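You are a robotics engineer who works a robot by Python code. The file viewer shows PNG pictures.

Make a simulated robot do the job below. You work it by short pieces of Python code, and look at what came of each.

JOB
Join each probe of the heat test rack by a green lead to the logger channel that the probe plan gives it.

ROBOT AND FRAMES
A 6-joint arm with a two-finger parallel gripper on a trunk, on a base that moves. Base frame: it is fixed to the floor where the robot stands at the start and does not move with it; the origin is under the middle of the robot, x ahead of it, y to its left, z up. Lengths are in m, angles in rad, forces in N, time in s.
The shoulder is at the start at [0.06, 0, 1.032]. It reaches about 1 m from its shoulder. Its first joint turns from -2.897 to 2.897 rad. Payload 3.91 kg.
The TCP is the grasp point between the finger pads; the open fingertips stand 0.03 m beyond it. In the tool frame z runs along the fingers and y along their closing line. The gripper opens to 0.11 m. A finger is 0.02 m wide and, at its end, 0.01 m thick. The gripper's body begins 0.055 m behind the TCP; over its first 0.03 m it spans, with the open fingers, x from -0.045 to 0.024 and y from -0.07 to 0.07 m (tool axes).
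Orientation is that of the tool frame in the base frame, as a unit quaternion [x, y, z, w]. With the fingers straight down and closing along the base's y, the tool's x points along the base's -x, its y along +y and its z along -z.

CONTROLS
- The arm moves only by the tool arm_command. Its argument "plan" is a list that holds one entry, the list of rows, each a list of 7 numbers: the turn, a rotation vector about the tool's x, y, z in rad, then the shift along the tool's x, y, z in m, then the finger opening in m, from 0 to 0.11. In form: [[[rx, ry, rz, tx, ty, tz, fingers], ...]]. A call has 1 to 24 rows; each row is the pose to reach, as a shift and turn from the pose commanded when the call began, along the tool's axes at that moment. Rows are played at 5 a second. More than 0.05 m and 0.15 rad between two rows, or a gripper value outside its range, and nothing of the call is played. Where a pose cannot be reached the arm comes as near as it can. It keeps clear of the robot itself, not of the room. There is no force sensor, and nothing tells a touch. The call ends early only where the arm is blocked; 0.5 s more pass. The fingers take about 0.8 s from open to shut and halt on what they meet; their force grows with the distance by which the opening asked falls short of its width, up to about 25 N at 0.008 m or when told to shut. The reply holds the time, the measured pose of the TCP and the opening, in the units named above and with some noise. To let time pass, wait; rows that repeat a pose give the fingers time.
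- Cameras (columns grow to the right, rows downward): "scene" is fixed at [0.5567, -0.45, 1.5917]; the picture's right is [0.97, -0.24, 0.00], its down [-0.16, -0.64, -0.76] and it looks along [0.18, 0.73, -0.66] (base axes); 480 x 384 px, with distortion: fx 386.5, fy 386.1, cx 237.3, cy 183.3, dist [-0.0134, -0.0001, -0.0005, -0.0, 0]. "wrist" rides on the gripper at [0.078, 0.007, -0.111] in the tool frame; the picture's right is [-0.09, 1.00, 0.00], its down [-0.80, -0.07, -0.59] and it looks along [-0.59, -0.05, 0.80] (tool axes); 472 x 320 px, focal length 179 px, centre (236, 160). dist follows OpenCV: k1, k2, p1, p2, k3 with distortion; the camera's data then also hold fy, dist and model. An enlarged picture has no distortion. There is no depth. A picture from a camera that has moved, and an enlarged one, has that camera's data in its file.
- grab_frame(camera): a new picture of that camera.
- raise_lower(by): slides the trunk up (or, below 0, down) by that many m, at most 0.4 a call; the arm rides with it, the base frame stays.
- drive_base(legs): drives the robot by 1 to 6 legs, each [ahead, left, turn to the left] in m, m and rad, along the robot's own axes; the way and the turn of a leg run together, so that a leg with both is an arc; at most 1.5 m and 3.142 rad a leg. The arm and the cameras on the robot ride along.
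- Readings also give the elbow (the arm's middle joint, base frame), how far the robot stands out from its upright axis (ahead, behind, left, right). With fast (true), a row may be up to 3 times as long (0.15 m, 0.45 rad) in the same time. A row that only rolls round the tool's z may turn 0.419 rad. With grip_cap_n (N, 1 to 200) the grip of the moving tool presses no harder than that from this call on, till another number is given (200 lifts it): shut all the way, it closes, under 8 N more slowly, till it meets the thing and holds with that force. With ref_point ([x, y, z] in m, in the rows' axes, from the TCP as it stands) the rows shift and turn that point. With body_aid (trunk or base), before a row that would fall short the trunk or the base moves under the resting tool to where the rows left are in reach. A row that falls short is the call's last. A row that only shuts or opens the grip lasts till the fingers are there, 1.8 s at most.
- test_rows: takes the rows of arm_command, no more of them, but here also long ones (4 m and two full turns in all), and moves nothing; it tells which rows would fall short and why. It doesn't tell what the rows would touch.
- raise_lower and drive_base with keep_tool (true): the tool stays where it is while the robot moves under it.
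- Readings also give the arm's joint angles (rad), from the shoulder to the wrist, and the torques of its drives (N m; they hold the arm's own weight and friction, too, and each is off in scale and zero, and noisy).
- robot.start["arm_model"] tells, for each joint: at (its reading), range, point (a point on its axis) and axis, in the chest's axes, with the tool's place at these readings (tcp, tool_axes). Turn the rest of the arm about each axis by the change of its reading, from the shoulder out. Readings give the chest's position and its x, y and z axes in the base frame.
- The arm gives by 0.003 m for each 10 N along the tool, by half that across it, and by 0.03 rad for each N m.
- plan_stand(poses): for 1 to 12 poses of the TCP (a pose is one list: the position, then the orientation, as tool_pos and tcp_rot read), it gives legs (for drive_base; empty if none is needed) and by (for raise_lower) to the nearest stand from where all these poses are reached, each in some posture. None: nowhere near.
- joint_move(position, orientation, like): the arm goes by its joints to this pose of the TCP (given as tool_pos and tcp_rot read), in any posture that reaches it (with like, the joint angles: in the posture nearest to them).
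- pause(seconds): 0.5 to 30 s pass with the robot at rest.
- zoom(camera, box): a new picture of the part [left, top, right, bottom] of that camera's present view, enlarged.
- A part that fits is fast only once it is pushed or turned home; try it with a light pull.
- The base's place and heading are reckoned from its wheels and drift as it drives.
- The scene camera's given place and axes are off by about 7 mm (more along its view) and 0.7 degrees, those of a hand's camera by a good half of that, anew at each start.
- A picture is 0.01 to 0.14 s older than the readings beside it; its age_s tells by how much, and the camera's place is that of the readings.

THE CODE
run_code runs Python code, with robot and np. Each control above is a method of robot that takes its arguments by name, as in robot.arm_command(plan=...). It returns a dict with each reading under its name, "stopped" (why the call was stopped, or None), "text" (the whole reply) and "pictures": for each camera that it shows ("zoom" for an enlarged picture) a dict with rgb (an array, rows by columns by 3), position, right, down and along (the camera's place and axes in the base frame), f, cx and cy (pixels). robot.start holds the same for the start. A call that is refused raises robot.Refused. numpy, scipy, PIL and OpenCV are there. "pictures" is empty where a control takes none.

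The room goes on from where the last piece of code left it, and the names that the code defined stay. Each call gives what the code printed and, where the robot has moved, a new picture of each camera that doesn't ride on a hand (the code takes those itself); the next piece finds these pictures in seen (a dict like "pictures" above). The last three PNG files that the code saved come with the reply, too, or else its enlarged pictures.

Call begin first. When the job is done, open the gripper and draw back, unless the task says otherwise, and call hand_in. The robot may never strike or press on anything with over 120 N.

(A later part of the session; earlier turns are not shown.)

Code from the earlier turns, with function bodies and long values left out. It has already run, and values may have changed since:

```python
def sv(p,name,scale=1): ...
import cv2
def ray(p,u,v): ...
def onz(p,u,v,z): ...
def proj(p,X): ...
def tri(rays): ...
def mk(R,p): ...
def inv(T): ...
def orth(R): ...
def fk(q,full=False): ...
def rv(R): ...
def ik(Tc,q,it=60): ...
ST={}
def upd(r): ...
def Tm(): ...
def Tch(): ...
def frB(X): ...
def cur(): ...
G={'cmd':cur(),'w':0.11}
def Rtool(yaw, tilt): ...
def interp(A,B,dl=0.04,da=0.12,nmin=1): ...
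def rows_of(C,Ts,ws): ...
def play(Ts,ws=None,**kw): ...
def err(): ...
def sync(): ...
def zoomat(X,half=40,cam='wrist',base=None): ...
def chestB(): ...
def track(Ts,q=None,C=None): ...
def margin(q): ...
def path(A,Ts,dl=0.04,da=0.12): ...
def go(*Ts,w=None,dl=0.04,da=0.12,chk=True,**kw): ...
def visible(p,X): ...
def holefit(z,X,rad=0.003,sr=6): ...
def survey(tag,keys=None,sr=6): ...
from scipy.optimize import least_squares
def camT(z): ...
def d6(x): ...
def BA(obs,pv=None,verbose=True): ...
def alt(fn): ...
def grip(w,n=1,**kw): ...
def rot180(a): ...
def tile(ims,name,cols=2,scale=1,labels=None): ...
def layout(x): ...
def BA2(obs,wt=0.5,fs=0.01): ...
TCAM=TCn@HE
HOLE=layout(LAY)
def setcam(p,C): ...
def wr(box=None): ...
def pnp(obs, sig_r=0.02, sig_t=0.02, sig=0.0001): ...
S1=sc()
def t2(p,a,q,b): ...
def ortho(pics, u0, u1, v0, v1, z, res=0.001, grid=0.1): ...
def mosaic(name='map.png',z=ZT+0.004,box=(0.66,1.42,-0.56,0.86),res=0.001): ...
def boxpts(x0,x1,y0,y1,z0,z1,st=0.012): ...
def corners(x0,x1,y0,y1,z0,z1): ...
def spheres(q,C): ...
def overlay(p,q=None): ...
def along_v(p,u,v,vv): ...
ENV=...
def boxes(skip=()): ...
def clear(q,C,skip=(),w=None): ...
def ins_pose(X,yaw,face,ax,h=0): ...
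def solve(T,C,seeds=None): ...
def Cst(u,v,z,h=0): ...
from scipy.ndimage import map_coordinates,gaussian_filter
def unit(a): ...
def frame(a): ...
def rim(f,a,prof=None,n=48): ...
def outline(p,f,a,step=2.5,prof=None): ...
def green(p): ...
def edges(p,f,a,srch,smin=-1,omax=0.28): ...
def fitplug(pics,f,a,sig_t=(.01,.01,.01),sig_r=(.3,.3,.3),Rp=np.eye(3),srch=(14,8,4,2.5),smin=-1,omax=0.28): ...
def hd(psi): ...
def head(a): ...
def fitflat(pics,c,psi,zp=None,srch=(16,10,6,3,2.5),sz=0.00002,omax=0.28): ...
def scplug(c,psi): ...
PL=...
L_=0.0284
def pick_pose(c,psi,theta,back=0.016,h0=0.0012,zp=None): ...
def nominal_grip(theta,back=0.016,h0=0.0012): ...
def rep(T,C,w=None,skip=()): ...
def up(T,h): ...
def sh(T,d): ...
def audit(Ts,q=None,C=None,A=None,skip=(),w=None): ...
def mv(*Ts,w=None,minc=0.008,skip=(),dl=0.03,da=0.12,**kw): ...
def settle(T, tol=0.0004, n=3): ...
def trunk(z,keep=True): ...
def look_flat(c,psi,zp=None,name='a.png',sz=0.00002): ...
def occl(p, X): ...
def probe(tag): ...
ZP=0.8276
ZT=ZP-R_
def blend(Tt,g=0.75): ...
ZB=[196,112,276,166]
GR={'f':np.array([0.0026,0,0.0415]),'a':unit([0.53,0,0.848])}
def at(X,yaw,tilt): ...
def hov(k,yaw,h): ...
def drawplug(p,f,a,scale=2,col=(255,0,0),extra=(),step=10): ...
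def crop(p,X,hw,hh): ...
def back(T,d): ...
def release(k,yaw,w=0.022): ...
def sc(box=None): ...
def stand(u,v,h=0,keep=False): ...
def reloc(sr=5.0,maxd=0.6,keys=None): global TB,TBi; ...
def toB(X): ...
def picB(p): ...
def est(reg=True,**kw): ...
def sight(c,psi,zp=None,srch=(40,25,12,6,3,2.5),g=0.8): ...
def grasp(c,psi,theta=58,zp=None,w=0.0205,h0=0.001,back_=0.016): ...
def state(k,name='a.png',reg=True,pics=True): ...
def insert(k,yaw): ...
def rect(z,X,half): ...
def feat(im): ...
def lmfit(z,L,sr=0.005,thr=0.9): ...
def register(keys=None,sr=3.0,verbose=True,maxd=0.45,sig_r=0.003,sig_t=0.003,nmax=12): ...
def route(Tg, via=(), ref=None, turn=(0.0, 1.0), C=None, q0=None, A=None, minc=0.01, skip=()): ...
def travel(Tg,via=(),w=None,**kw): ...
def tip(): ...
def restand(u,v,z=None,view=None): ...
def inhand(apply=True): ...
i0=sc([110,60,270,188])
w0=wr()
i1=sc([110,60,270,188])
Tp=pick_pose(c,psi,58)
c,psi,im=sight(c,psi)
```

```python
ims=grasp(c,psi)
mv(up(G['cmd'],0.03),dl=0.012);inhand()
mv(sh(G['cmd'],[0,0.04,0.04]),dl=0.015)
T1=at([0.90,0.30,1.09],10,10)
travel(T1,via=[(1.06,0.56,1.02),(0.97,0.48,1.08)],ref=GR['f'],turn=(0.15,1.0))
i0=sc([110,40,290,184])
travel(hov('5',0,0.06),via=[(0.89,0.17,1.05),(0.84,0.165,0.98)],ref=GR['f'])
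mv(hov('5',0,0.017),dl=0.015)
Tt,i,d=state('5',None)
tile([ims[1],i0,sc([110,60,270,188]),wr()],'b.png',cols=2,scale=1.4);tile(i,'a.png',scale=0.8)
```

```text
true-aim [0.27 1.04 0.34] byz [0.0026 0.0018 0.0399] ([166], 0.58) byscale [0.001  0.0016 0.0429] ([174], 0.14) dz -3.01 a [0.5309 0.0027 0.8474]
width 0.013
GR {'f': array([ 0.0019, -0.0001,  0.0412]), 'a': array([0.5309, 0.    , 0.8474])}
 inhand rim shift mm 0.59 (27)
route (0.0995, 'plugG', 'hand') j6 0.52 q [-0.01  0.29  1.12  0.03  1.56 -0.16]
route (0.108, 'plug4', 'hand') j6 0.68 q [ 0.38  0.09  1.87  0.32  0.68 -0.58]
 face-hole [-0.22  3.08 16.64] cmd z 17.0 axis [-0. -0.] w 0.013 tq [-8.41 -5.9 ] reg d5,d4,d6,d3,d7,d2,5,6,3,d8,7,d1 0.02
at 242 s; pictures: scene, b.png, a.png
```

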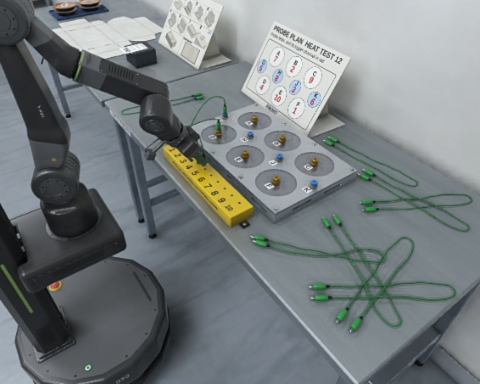

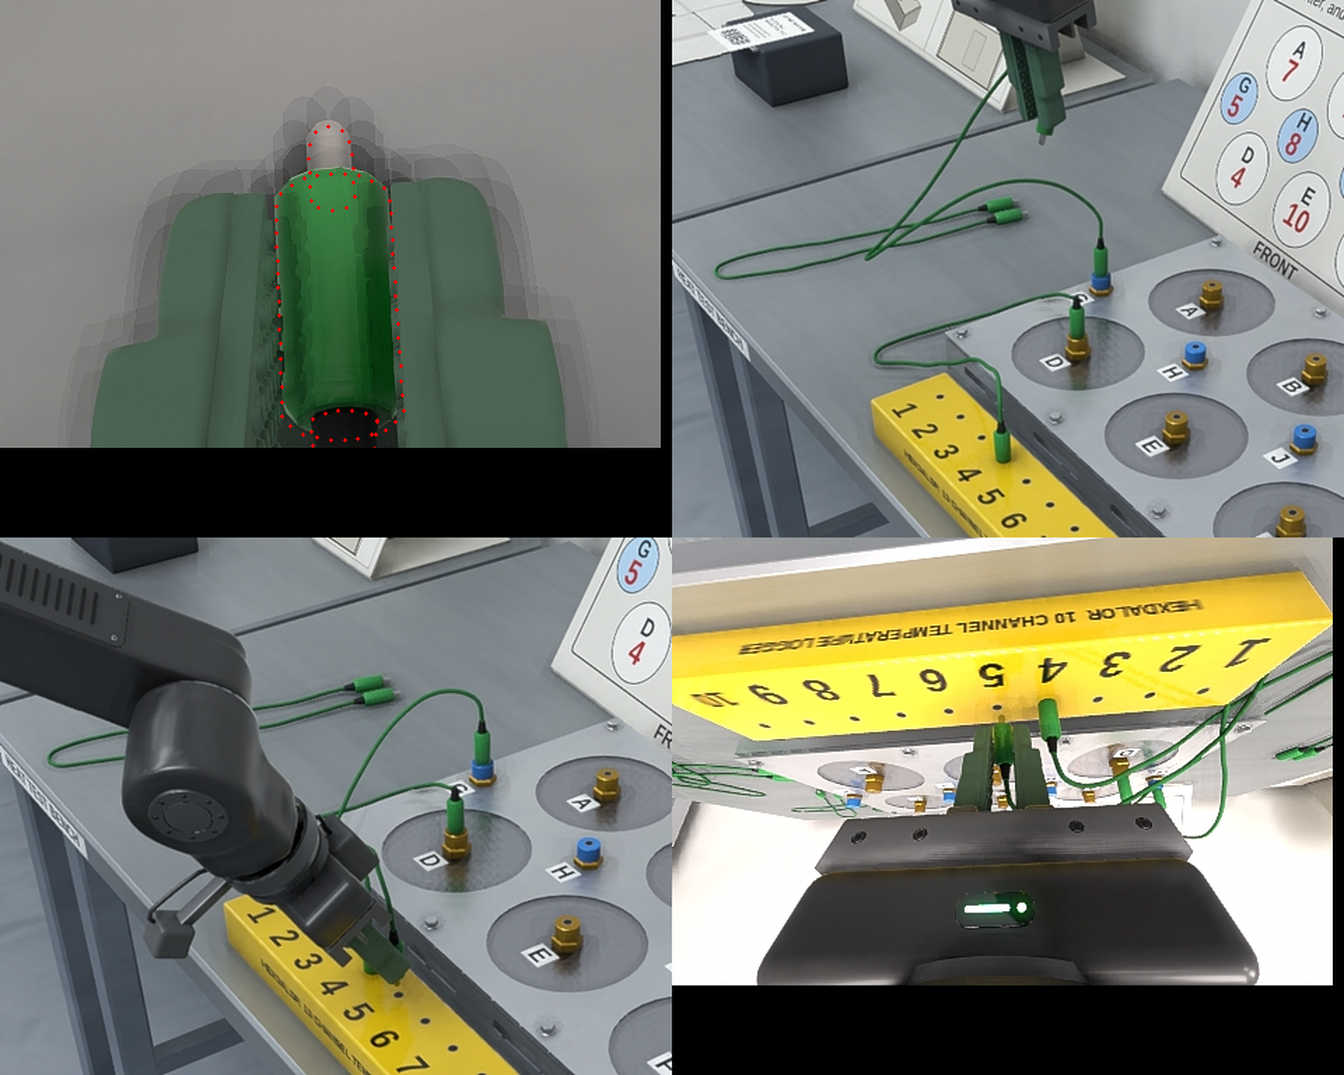

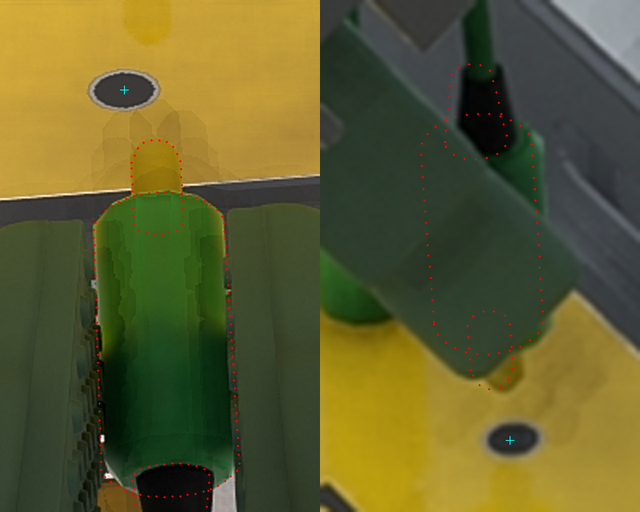

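```python
def depthfix(k,apply=True):
    Tt=est();s=zoomat(HOLE[k]+[0,0,0.035],cam='scene',base=S1)
    rayd=unit(GR['f']-TCAM[:3,3]);a=Tt[:3,:3]@GR['a'];f=Tt[:3,:3]@GR['f']+Tt[:3,3]
    g=s['rgb'].astype(float).max(2);offs=[]
    au=unit(proj(s,f+0.01*a)[0]-proj(s,f)[0]);n=np.array([au[1],-au[0]]);n*=np.sign(n[0])
    for t in np.linspace(0.003,0.0075,7):
        X=f-(L_+t)*a;r=(0.0038-0.0013*t/0.0098)*s['f']/np.dot(X-s['position'],s['along']);uv=proj(s,X)[0]
        tt=np.arange(-8,r+9,0.25);P=uv+np.outer(tt,n);v=map_coordinates(g,[P[:,1],P[:,0]],order=1)
        j=v.argmin()
        if v[j]>40:continue
        jj=np.nonzero(v[j:]>v[j]+0.5*(v[j:].max()-v[j]))[0]
        if len(jj) and v[j:].max()-v[j]>30: offs.append(tt[j+jj[0]]-r)
    if len(offs)<4 or np.std(offs)>0.9: print(' depthfix: boot not clear',np.round(offs,1));return None
    X=f-(L_+0.005)*a;gain=np.dot(proj(s,X+0.001*(Tt[:3,:3]@rayd))[0]-proj(s,X)[0],n)
    dl=np.median(offs)/gain;print(' depthfix px',np.round(offs,1),'gain %.2f -> %.2f mm'%(gain,dl))
    if apply and abs(gain)>0.8 and abs(dl)<3: GR['f']=GR['f']+0.001*dl*rayd*[1,0,1]
    return dl
depthfix('5');Tt,i,d=state('5',None);tile(i,'a.png',scale=0.8)
```

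```text
depthfix px [2.5 2.5 2.7 2.7 2.6 2.6 2.5] gain 1.62 -> 1.58 mm
 face-hole [ 1.17  3.08 15.87] cmd z 16.2 axis [-0. -0.] w 0.013 tq [-8.41 -5.9 ] reg d5,d4,d6,d3,d7,d2,5,6,3,d8,7,d1 0.02
at 242 s; pictures: a.png
```

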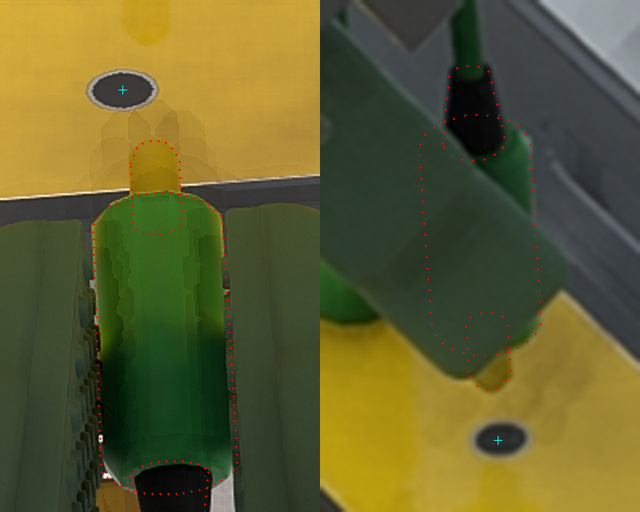

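```python
d=insert('5',0)
```

```text
inhand rim shift mm -0.01 (26)
 face-hole [ 1.17  3.08 15.88] cmd z 16.2 axis [-0. -0.] w 0.013 tq [-8.41 -5.9 ] reg d5,d4,d6,d3,d7,d2,5,6,3,d8,7,d1 0.02
 face-hole [-0.67  0.31 13.94] cmd z 13.0 axis [0. 0.] w 0.013 tq [-7.33 -5.86] reg d5,d4,d6,d3,d7,5,d2,6,3,d8,7,d1 0.02
 face-hole [ 0.4  -0.09  6.21] cmd z 4.5 axis [0.002 0.005] w 0.013 tq [-6.15 -4.67] reg d5,d4,d6,d3,d7,d2,6,3,d8,7,d1,2 0.02
 inhand rim shift mm -0.01 (26)
 face-hole [ 0.4  -0.25 -0.21] cmd z -5.5 axis [0.008 0.006] w 0.013 tq [-3.25 -1.83] reg d5,d4,d6,d3,d7,d2,6,3,d8,7,d1,2 0.02
 face-hole [ 0.43 -0.24 -0.16] cmd z 0.8 axis [-0.002  0.007] w 0.013 tq [-10.6  -6.5] reg d5,d4,d6,d3,d7,d2,6,3,d8,7,d1,2 0.02
 face-hole [ 0.4  -0.23 -0.16] cmd z -5.0 axis [0.004 0.005] w 0.013 tq [-4.76 -2.73] reg d5,d4,d6,d3,d7,d2,6,3,d8,7,d1,2 0.02
 inhand rim shift mm -0.01 (26)
at 247 s; pictures: scene, a.png
```

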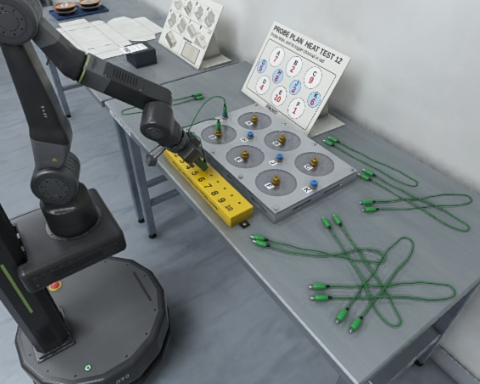

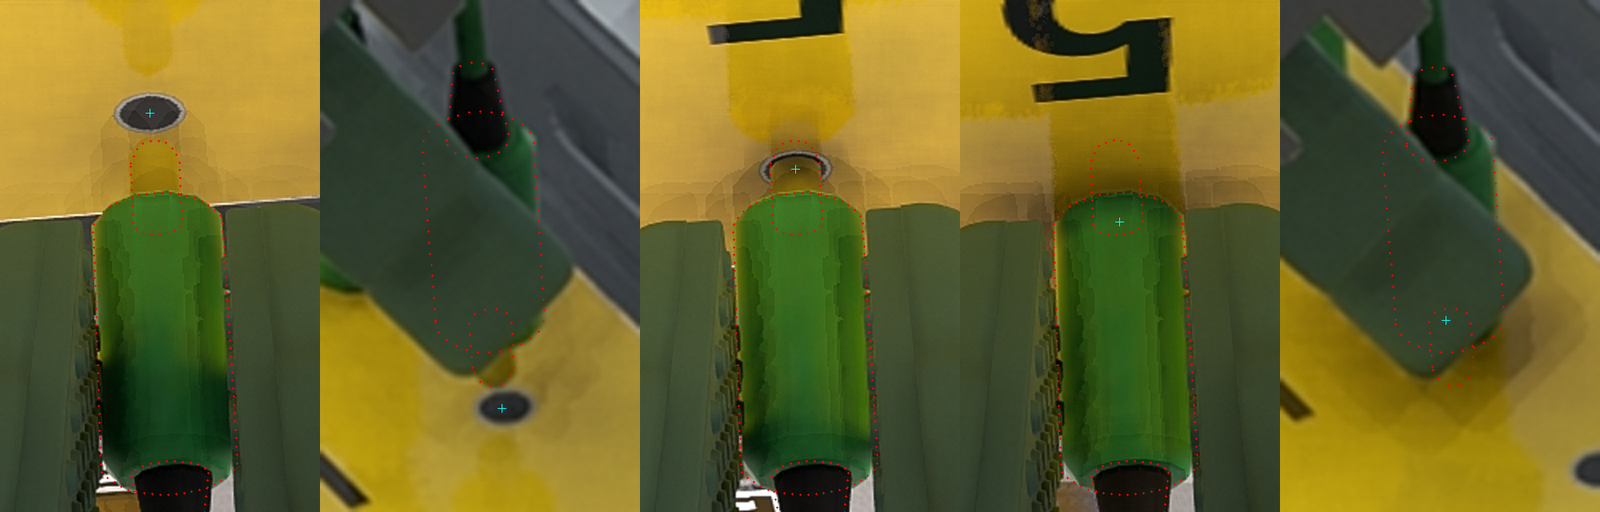

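```python
def grasp(c,psi,theta=58,zp=None,w=0.0205,h0=0.001,back_=0.016,pre=0.018):
    zp=ZP if zp is None else zp
    Tp=pick_pose(c,psi,theta,back_,h0,zp);c=np.array([c[0],c[1],zp])
    go(up(Tp,pre),Tp,dl=0.012,w=w)
    for it in range(2):
        Tt=est();z0=setcam(wr(ZB),Tt@TCAM)
        fa,a0,qa=fitplug([z0],c+0.015*hd(psi),hd(psi),(.005,.005,.00002),(1e-4,1e-4,.2))
        fb,_,qb=fitplug([z0],fa,a0,(.005,.005,.005),(1e-4,1e-4,.2),srch=(4,2.5))
        Ti=inv(Tt);fa_t=(Ti@np.r_[fa,1])[:3];fb_t=(Ti@np.r_[fb,1])[:3];a_t=Ti[:3,:3]@a0
        f=0.25*fa_t+0.75*fb_t;fn,an=nominal_grip(theta,back_,h0);e=Tt[:3,:3]@(f-fn)
        print('byz',fa_t,qa,'byscale',fb_t,qb,'dz %.2f'%((fb[2]-fa[2])*1000),'a',a_t,'off',(e*1000).round(1))
        if abs(fa_t[1])>0.0035 or qb[1]>0.8 or abs(fb[2]-fa[2])>0.006:
            sv({'rgb':drawplug(z0,fa,a0)},'a.png');raise RuntimeError('plug not as expected')
        if it==0 and(e[2]<-0.0017 or np.linalg.norm(e[:2])>0.0022):
            e[2]=min(0,e[2]+0.0006);go(sh(G['cmd'],e))
        else:break
    grip(0.0);print('width',ST['width'])
    f[1]=-0.0003;GR['f']=f;GR['a']=unit([a_t[0],0,a_t[2]])
    z1=setcam(wr(ZB),TCAM);print('GR',GR)
    assert 0.0105<ST['width']<0.0145
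    return [drawplug(z0,fb,a0,1),drawplug(z1,GR['f'],GR['a'],1)]
release('5',0,0.021)
mv(sh(G['cmd'],[-0.04,0,0.02]),dl=0.02);w0=wr()
mv(mk(Rtool(0,10),[0.72,0.22,1.08]),mk(Rtool(20,0),[0.80,0.50,1.15]))
tile([w0,sc([110,60,270,188])],'a.png',scale=1.5);sv(wr(),'b.png',2)
for k in('L3a','L3b'):
    c,psi,qq,z=scplug(*PL[k]);PL[k]=(c,psi);print(k,c,psi,qq)
```

```text
L3a [1.0431 0.6302 0.8276] -14.12606518279837 ([39], 0.34)
L3b [1.0485 0.6579 0.8276] -14.958425926813149 ([37], 0.31)
at 255 s; pictures: scene, a.png, b.png
```

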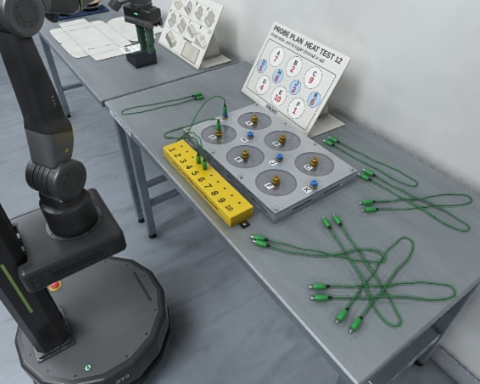

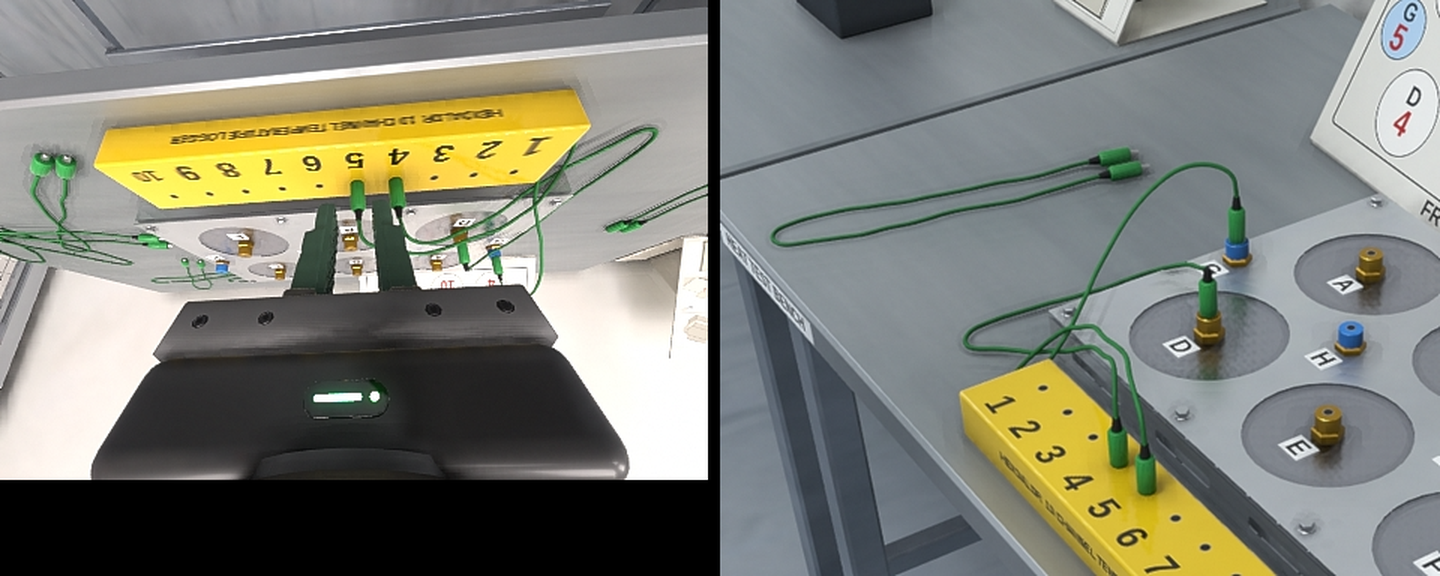

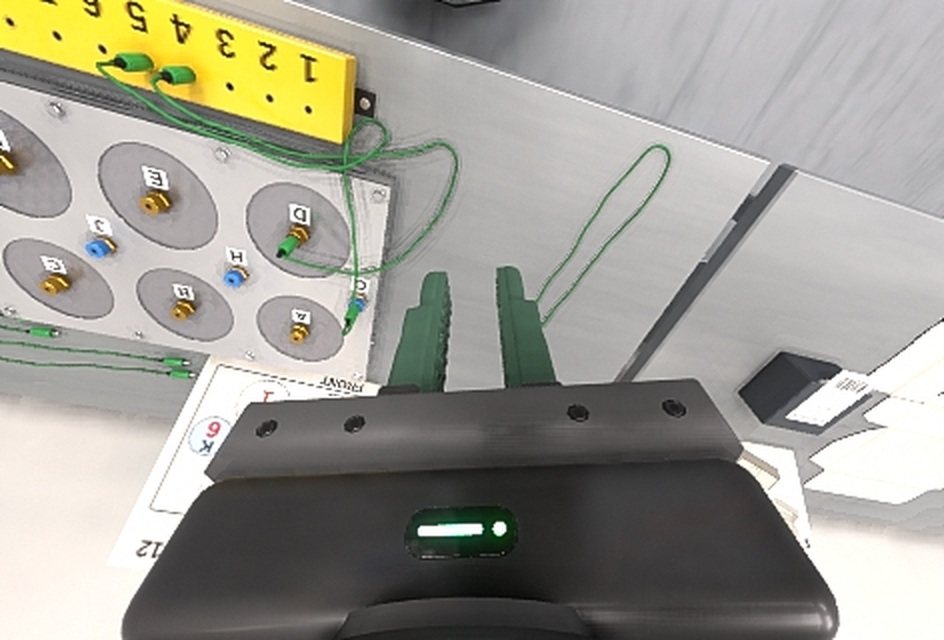

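```python
c,psi=PL['L3a'];Tp=pick_pose(c,psi,58)
travel(up(Tp,0.12),via=[(1.0,0.62,1.05)],w=0.021)
mv(up(Tp,0.035))
c,psi,im=sight(c,psi)
ims=grasp(c,psi)
mv(up(G['cmd'],0.04),dl=0.012);inhand()
travel(hov('A',10,0.09),via=[(1.06,0.58,0.97),(1.11,0.47,1.03),(1.11,0.36,1.03)],ref=GR['f'],turn=(0.1,0.7))
mv(hov('A',10,0.017),dl=0.015)
inhand();depthfix('A',False)
Tt,i,d=state('A',None)
tile([im,ims[1],sc([110,50,290,194]),wr()],'b.png',cols=2,scale=1.4);tile(i,'a.png',scale=0.8)
```

```text
route (0.1437, 'table', 'hand') j6 0.76 q [-0.67  0.69  1.47 -1.35  0.76 -1.27]
plug [1.043  0.6304 0.8276] -11.5 ([152], 0.63) shift [-0.1  0.2 -0. ]
byz [ 0.0034 -0.0015  0.0392] ([177], 0.42) byscale [ 0.0023 -0.0016  0.0413] ([177], 0.17) dz -2.04 a [0.53   0.0005 0.848 ] off [ 0.2  1.6 -0.8]
width 0.0124
GR {'f': array([ 0.0026, -0.0003,  0.0408]), 'a': array([0.53 , 0.   , 0.848])}
 inhand rim shift mm -0.60 (26)
route (0.0806, 'table', 'hand') j6 0.66 q [-0.02  0.58  1.14  0.11  0.87 -0.2 ]
 inhand rim shift mm -0.02 (28)
 depthfix: boot not clear []
 face-hole [-2.72 -2.23 13.71] cmd z 17.0 axis [-0.002 -0.003] w 0.0124 tq [-20.44  -6.87] reg H,lA,lB,B 0.02
at 278 s; pictures: scene, b.png, a.png
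```

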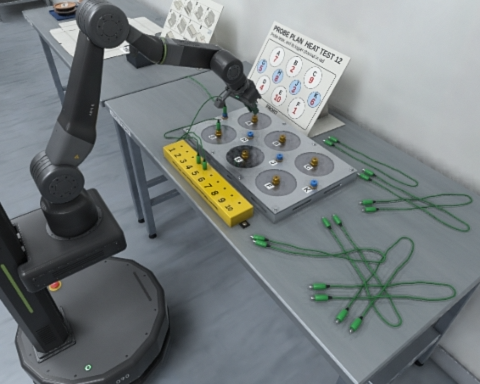

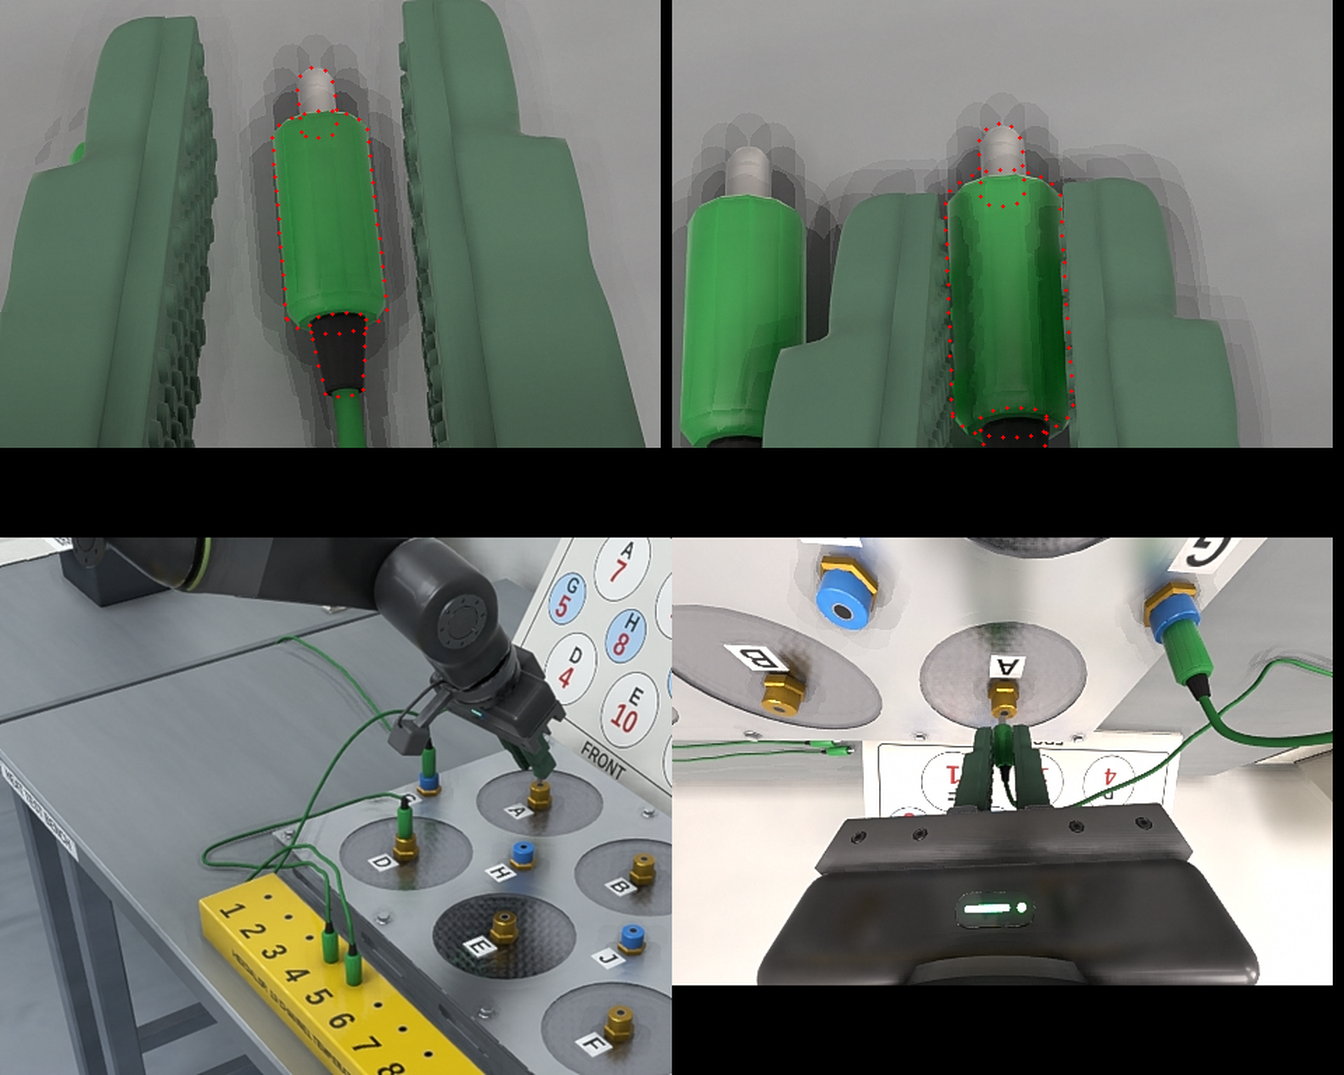

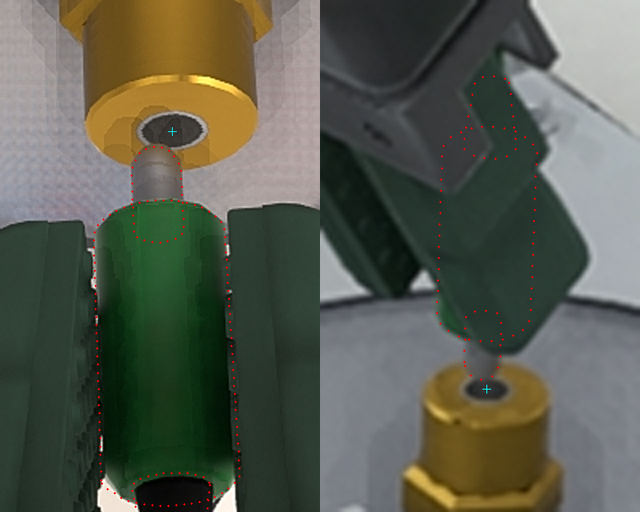

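```python
d=insert('A',10)
if abs(d[2])<0.8:
    release('A',10)
    mv(sh(G['cmd'],[-0.02,0,0.07]),dl=0.02)
    mv(sh(G['cmd'],[-0.05,0,0.08]),mk(Rtool(20,0),[0.90,0.55,1.16]))
    sv(wr(),'b.png',2);sv(sc([110,50,290,194]),'c.png',2)
```

```text
inhand rim shift mm 0.01 (28)
 face-hole [-2.73 -2.24 13.77] cmd z 17.0 axis [-0.002 -0.003] w 0.0124 tq [-20.44  -6.87] reg H,lA,A,lB,B 0.04
 face-hole [-0.08  0.31 12.92] cmd z 13.0 axis [0.002 0.004] w 0.0124 tq [-21.39  -6.84] reg H,lA,A,lB,B 0.03
 face-hole [ 0.03 -0.02  6.79] cmd z 4.5 axis [ 0.003 -0.001] w 0.0124 tq [-19.22  -4.22] reg H,lA,lB,B 0.03
 inhand rim shift mm -0.05 (28)
 face-hole [ 0.05 -0.09 -0.09] cmd z -5.5 axis [0.006 0.001] w 0.0124 tq [-15.57  -3.94] reg H,lG,lA,lB,B 0.03
 face-hole [ 0.11 -0.1  -0.07] cmd z 0.8 axis [-0.007  0.001] w 0.0124 tq [-25.73  -9.46] reg H,lG,lA,lB,B 0.03
 face-hole [ 0.05 -0.1  -0.06] cmd z -5.0 axis [ 0.005 -0.001] w 0.0124 tq [-17.14  -3.59] reg H,lG,lA,lB,B 0.03
 inhand rim shift mm 0.15 (28)
at 291 s; pictures: scene, a.png, b.png, c.png
```

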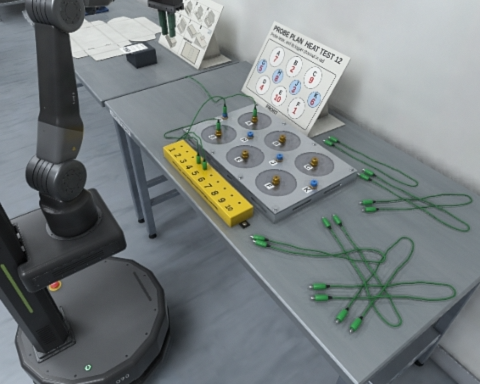

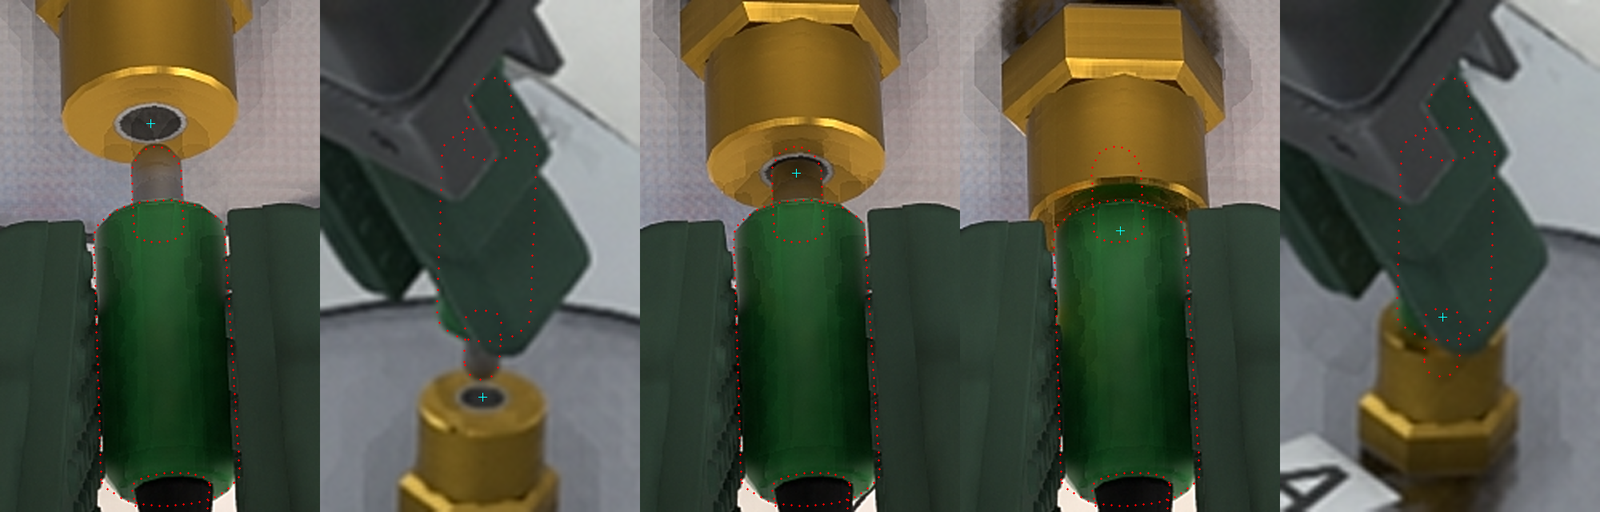

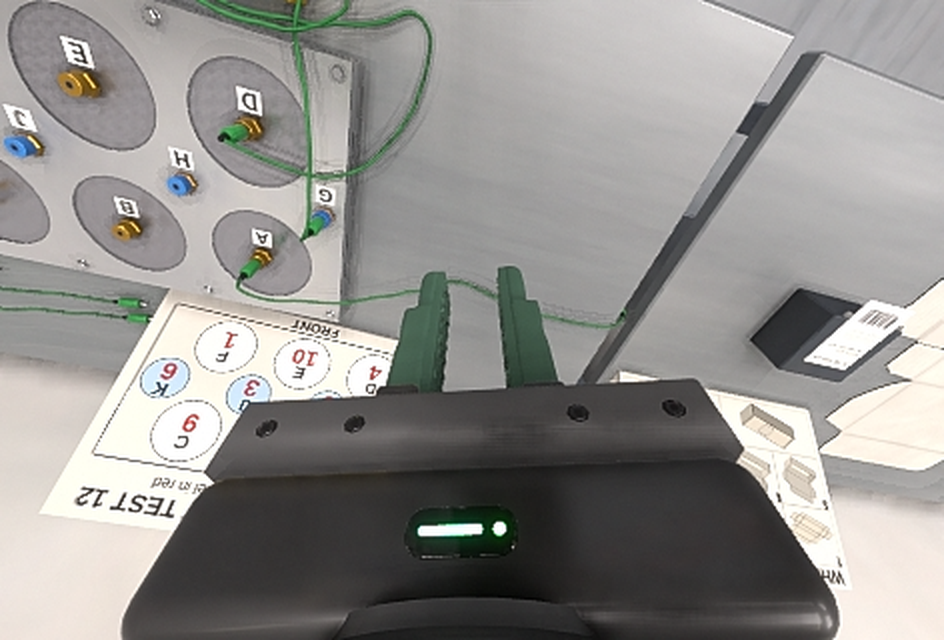

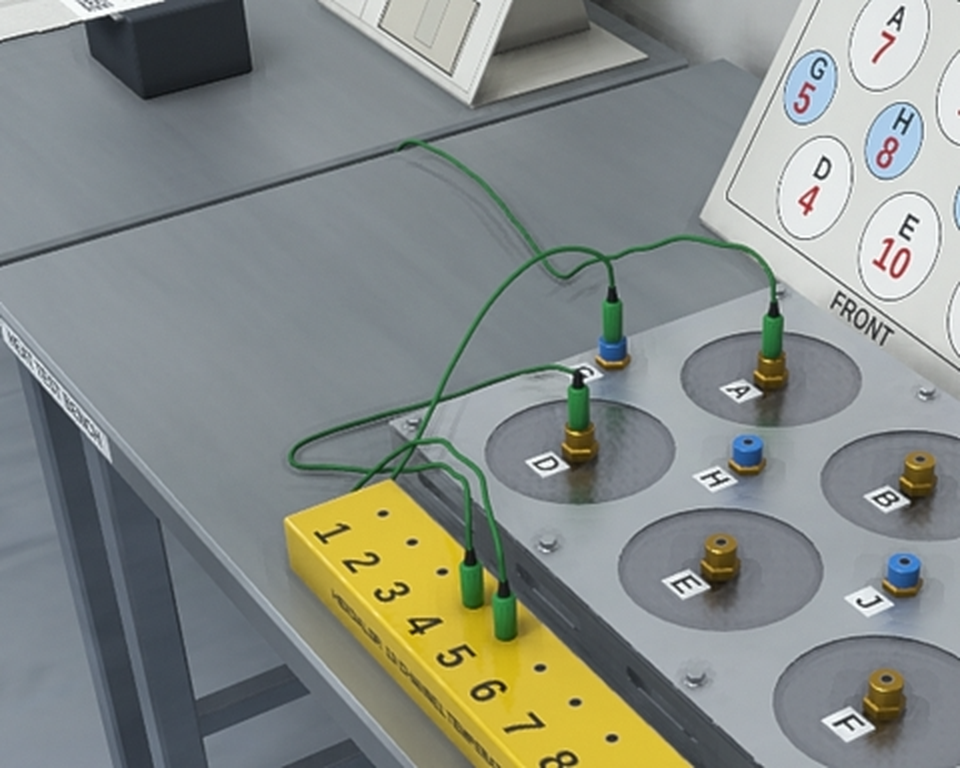

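```python
s=sc([160,55,240,119]);X=onz(s,*proj(s,onz(sc([110,50,290,194]),400/2,148/2,ZT))[0],ZT);print(X)
stand(0.38,0.55)
reloc()
travel(mk(Rtool(20,-10),[1.03,0.80,1.0]),w=0.08)
p=wr();z=zoomat(X,base=p)
tile([s,z],'a.png',scale=1.6);sv(p,'b.png',2);PG=p;ZG=z
```

```text
[1.0895 0.8395 0.8208]
chest [0.3803 0.5467 0.8999]
reg lG 0.00 true-read [ 0.6522  2.5216 -1.5968] [ 0.0181 -0.1677  0.0226]
route (0.1911, 'table', 'arm17') j6 1.85 q [-0.5   0.91  0.52  0.03  1.88  0.15]
at 295 s; pictures: scene, a.png, b.png
```

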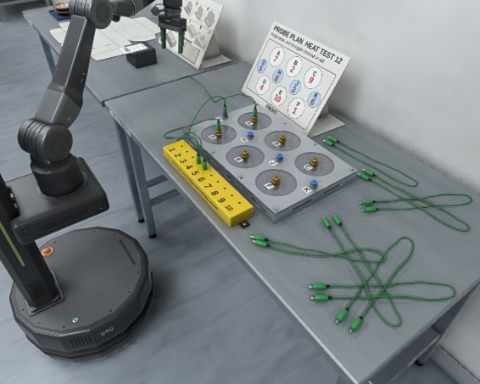

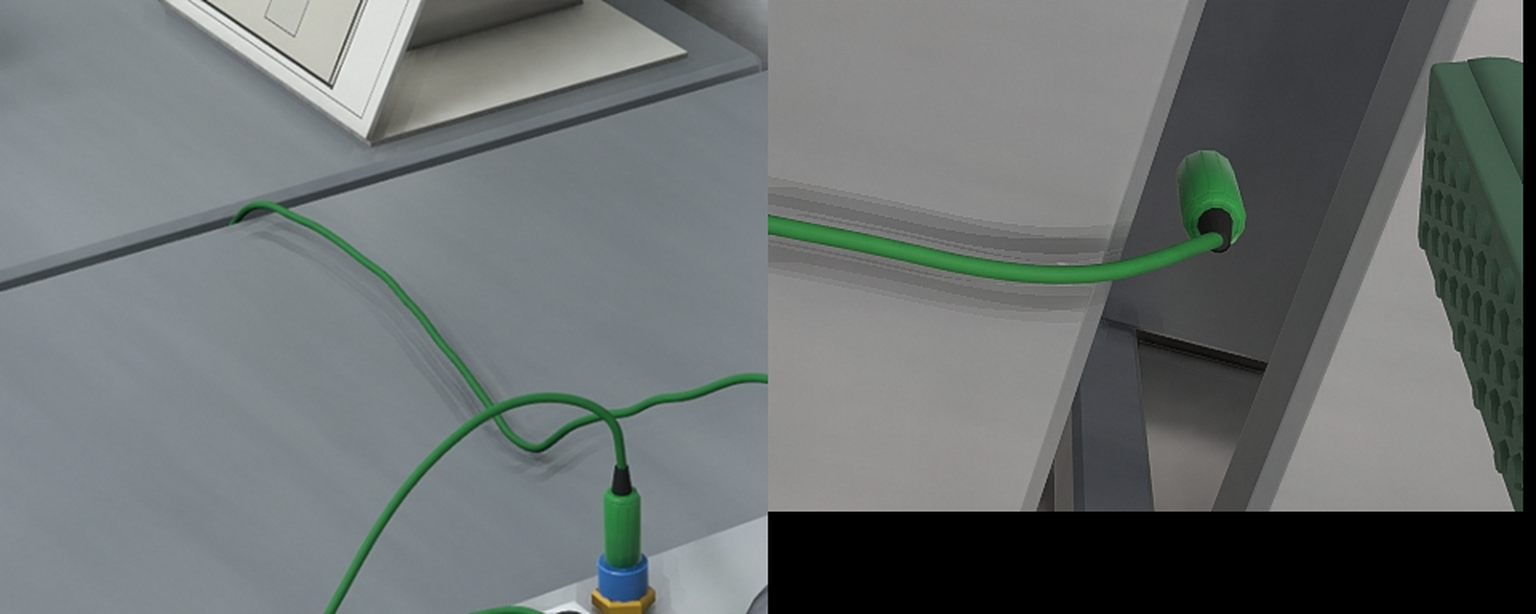

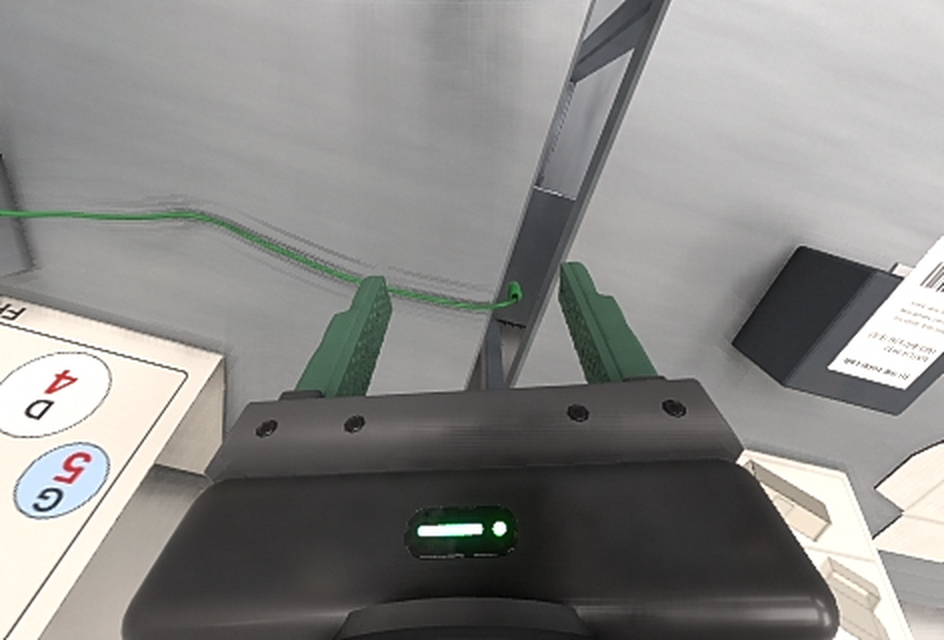

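```python
travel(mk(Rtool(-20,20),[1.02,0.86,0.92]),w=0.08)
p=wr();z=zoomat(X+[0,0.005,-0.015],base=p)
sv(z,'a.png',2);sv(p,'b.png',2);PG2=p;ZG2=z
sv(ZG,'c.png',2)
```

```text
route (0.1423, 'table', 'hand') j6 1.13 q [-0.68  0.79  1.05 -0.33  1.13  1.14]
at 297 s; pictures: scene, a.png, b.png, c.png
```

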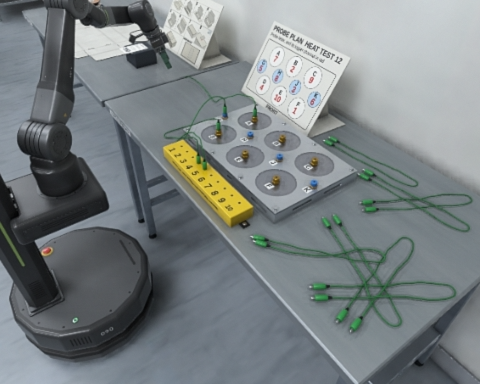

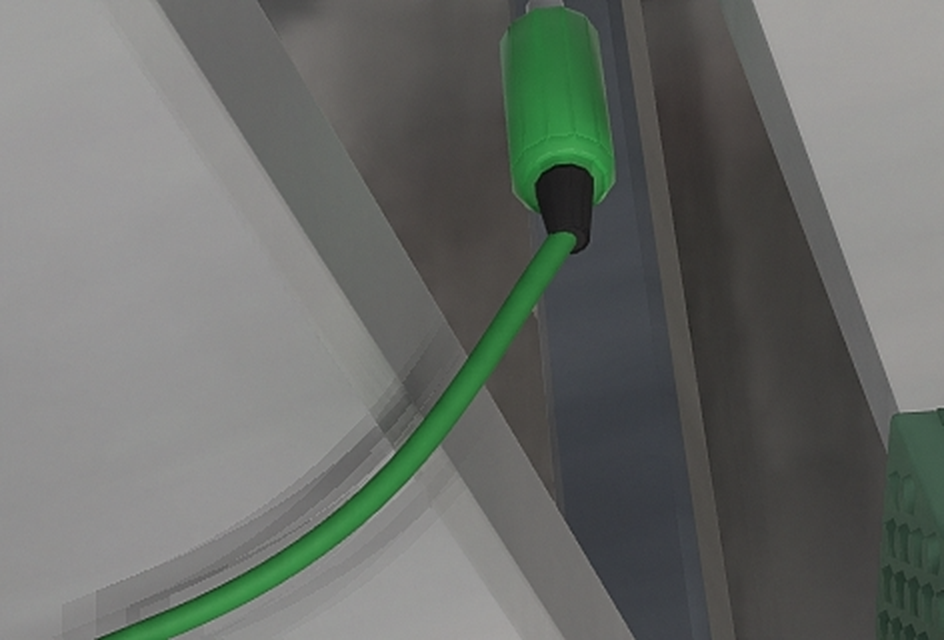

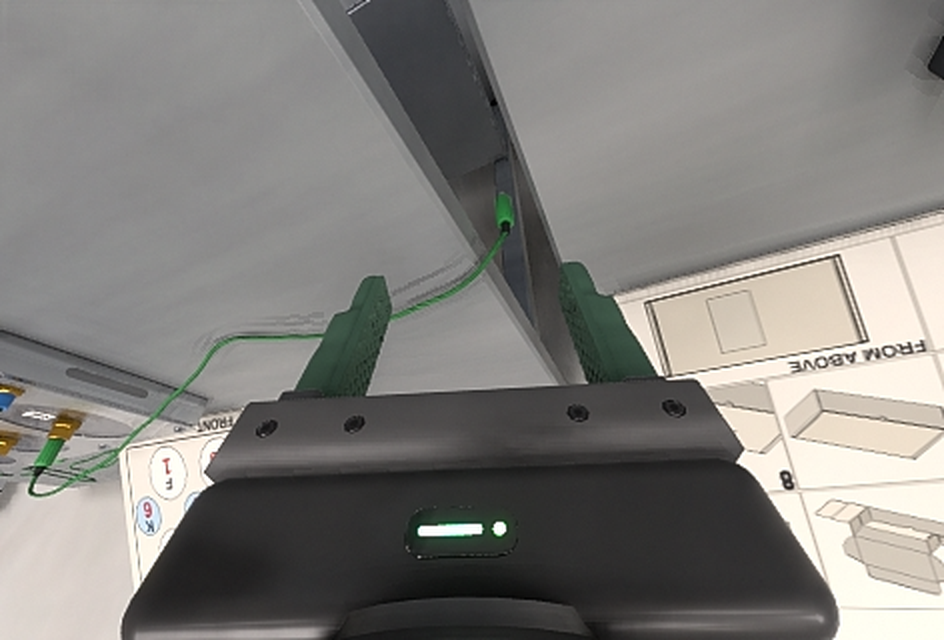

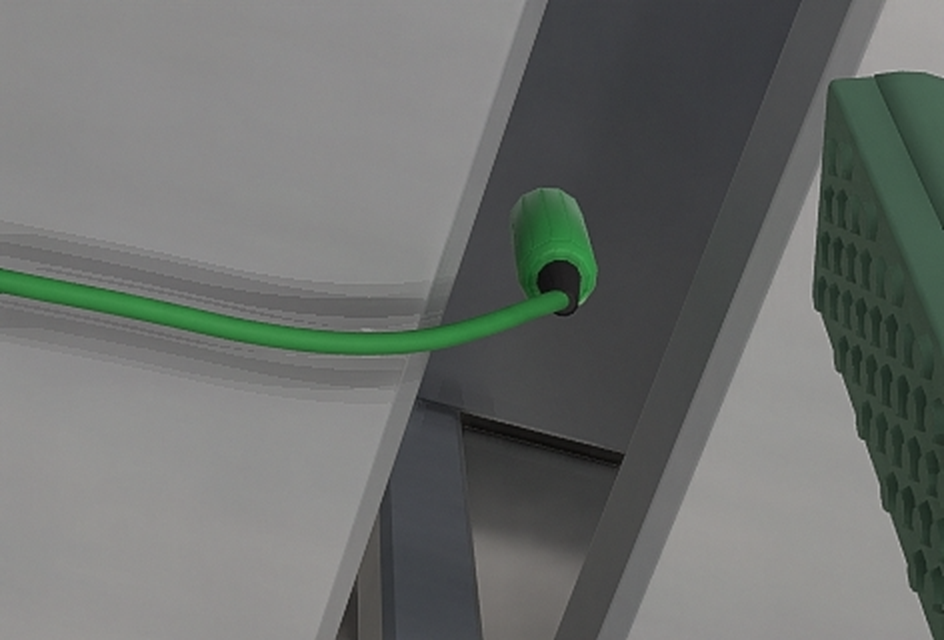

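```python
B,e=t2(ZG,(566,304),ZG2,(570,241));print('boot top',B,e)
a=np.array([0,0,-1.]);f,a,qq=fitplug([ZG,ZG2],B+a*(L_+0.0098),a,(.005,.005,.005),(.1,.1,.1));print(f,a,qq)
HP=(f,a)
print('edge1',onz(ZG,548/2,0,ZT-0.002),onz(ZG,335/2,638/2,ZT-0.002),'edge2',onz(ZG,858/2,0,ZT-0.002),onz(ZG,598/2,638/2,ZT-0.002))
print('edge1',onz(ZG2,160/2,0,ZT-0.002),onz(ZG2,565/2,638/2,ZT-0.002),'edge2',onz(ZG2,722/2,0,ZT-0.002),onz(ZG2,884/2,450/2,ZT-0.002))
def cable3d(p1,uv1,p2,z0=ZT-0.01,z1=ZT+0.06):
    zs=np.arange(z0,z1,0.0002);P=np.array([onz(p1,*uv1,z) for z in zs]);uv=proj(p2,P);g=map_coordinates(green(p2)[1],[uv[:,1],uv[:,0]],order=1)
    m=g>0.35
    return P[m].mean(0) if m.any() else None
for uv in[(400,343),(300,335),(200,319),(100,298),(10,281)]: print(cable3d(ZG,(uv[0]/2,uv[1]/2),ZG2))
tile([drawplug(ZG,f,a,1),drawplug(ZG2,f,a,1)],'a.png')
```

```text
boot top [1.092  0.8581 0.7957] [np.float64(0.0006539462204035142), np.float64(0.0006539462204036103)]
[1.0919 0.8574 0.7563] [ 0.0244 -0.0135 -0.9996] ([40, 95], 0.3)
edge1 [1.0375 0.835  0.8188] [1.1543 0.8353 0.8188] edge2 [1.025  0.8792 0.8188] [1.1416 0.8789 0.8188]
edge1 [1.0223 0.837  0.8188] [1.1417 0.8372 0.8188] edge2 [1.0465 0.8883 0.8188] [1.1215 0.8879 0.8188]
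[1.097  0.8299 0.8197]
[1.0943 0.8127 0.8326]
[1.0949 0.7972 0.8349]
None
None
at 297 s; pictures: a.png
```

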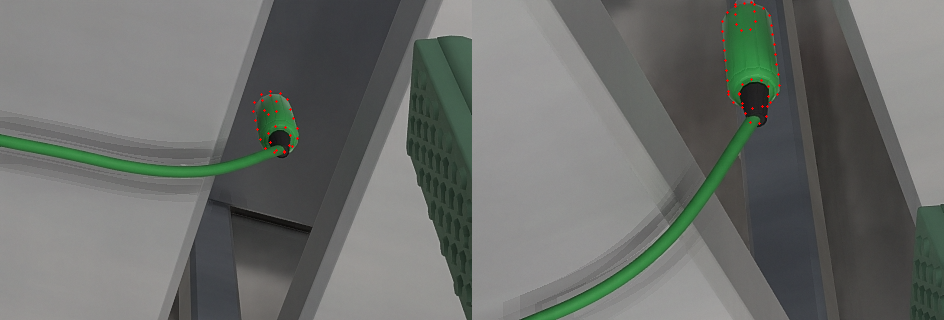

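```python
ENV['table2']=(0.70,1.45,0.878,2.2,0.74,0.842);ENV['table']=(0.72,1.42,-0.5,0.836,0.74,ZT)
ENV['board2']=(1.19,1.43,0.93,1.4,0.8,1.15);ENV['box2']=(1.0,1.12,1.08,1.25,0.8,0.92)
mv(mk(Rtool(0,0),[0.98,0.80,0.98]))
trunk(0.97)
Xc=np.array([1.0945,0.806,0.8335])
Tg=mk(Rtool(90,0),[Xc[0],Xc[1],ZT+0.003+0.03])
print(rep(Tg,chestB()))
travel(up(Tg,0.05),via=[(1.07,0.80,0.95)],w=0.03)
mv(up(Tg,0.02),dl=0.015)
z=wr(ZB);im=z['rgb'].copy()
for X in(Xc,Xc+[0,0.01,-0.002],Xc+[0,-0.01,0.001]):cv2.drawMarker(im,tuple(int(v) for v in proj(z,X)[0]),(255,0,0),0,9,1)
tile([im,wr()],'a.png',scale=1.6);sv(sc([160,45,250,117]),'b.png',1.5)
```

```text
[([-0.47, 1.12, 0.71, 0.0, 1.31, -1.11], (0.0817, 'table2', 'hand'))]
route (0.091, 'board2', 'arm5') j6 1.35 q [-0.47  1.07  0.67  0.    1.4  -1.11]
at 305 s; pictures: scene, a.png, b.png
```

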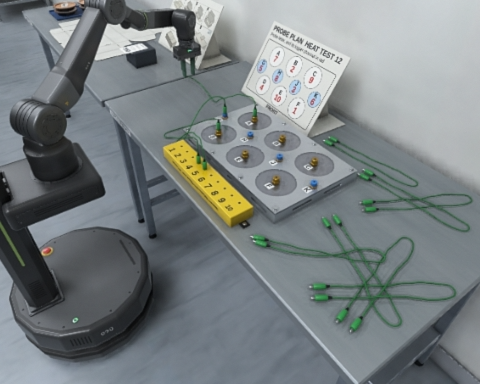

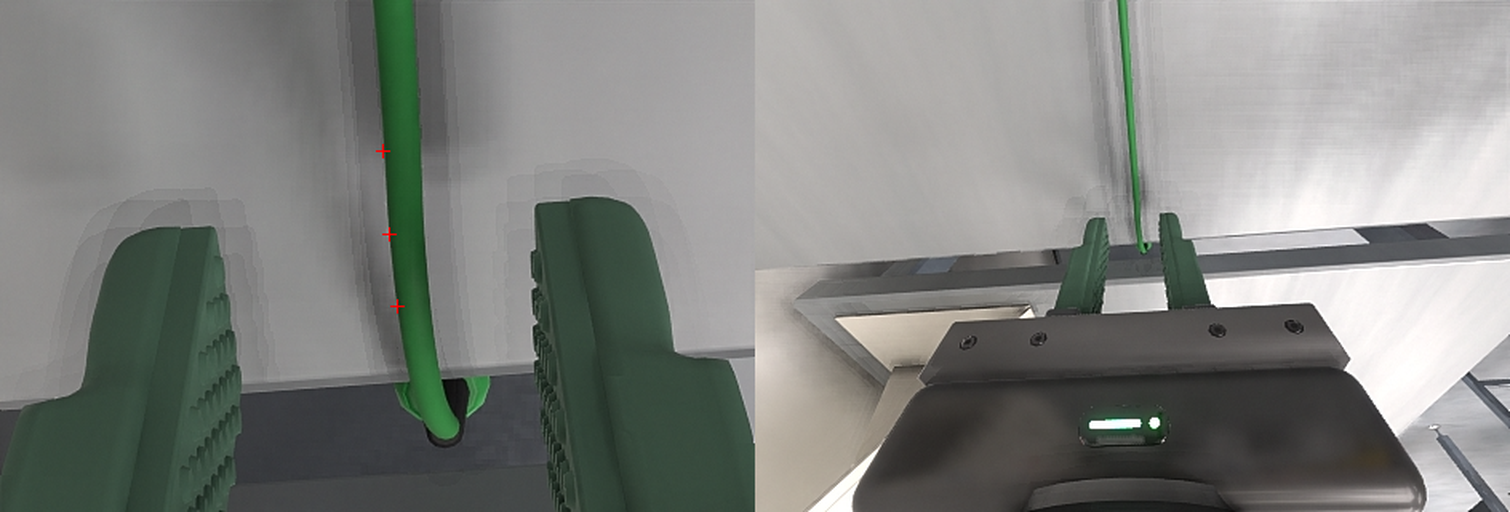

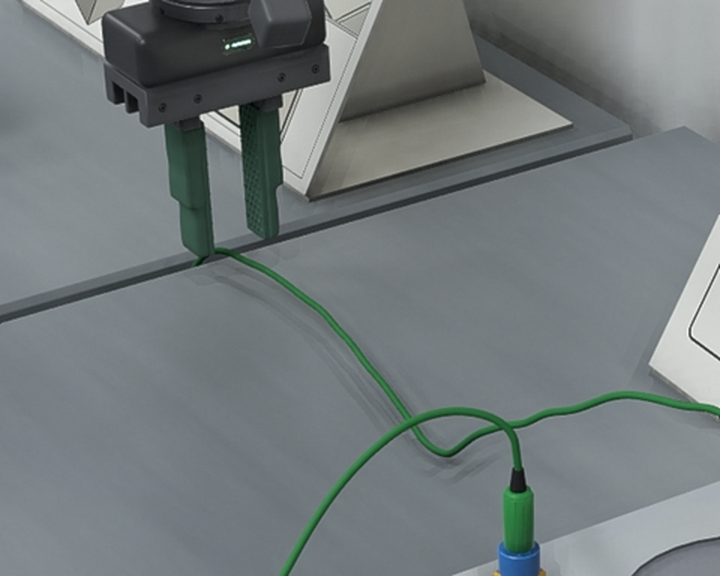

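```python
Tg=sh(Tg,[-0.002,0,0])
go(Tg,dl=0.01);grip(0.0,grip_cap_n=12);print(ST['width'])
i0=wr(ZB)
go(sh(Tg,[0,0.004,0.04]),sh(Tg,[0,0.0,0.10]),dl=0.008)
print(ST['width'],err())
tile([i0,wr(),sc([160,35,250,107])],'a.png',cols=3)
```

```text
0.003
0.003 [ 1.1916 -0.566   1.1    -0.2252  0.1224  0.0385]
at 313 s; pictures: scene, a.png
```

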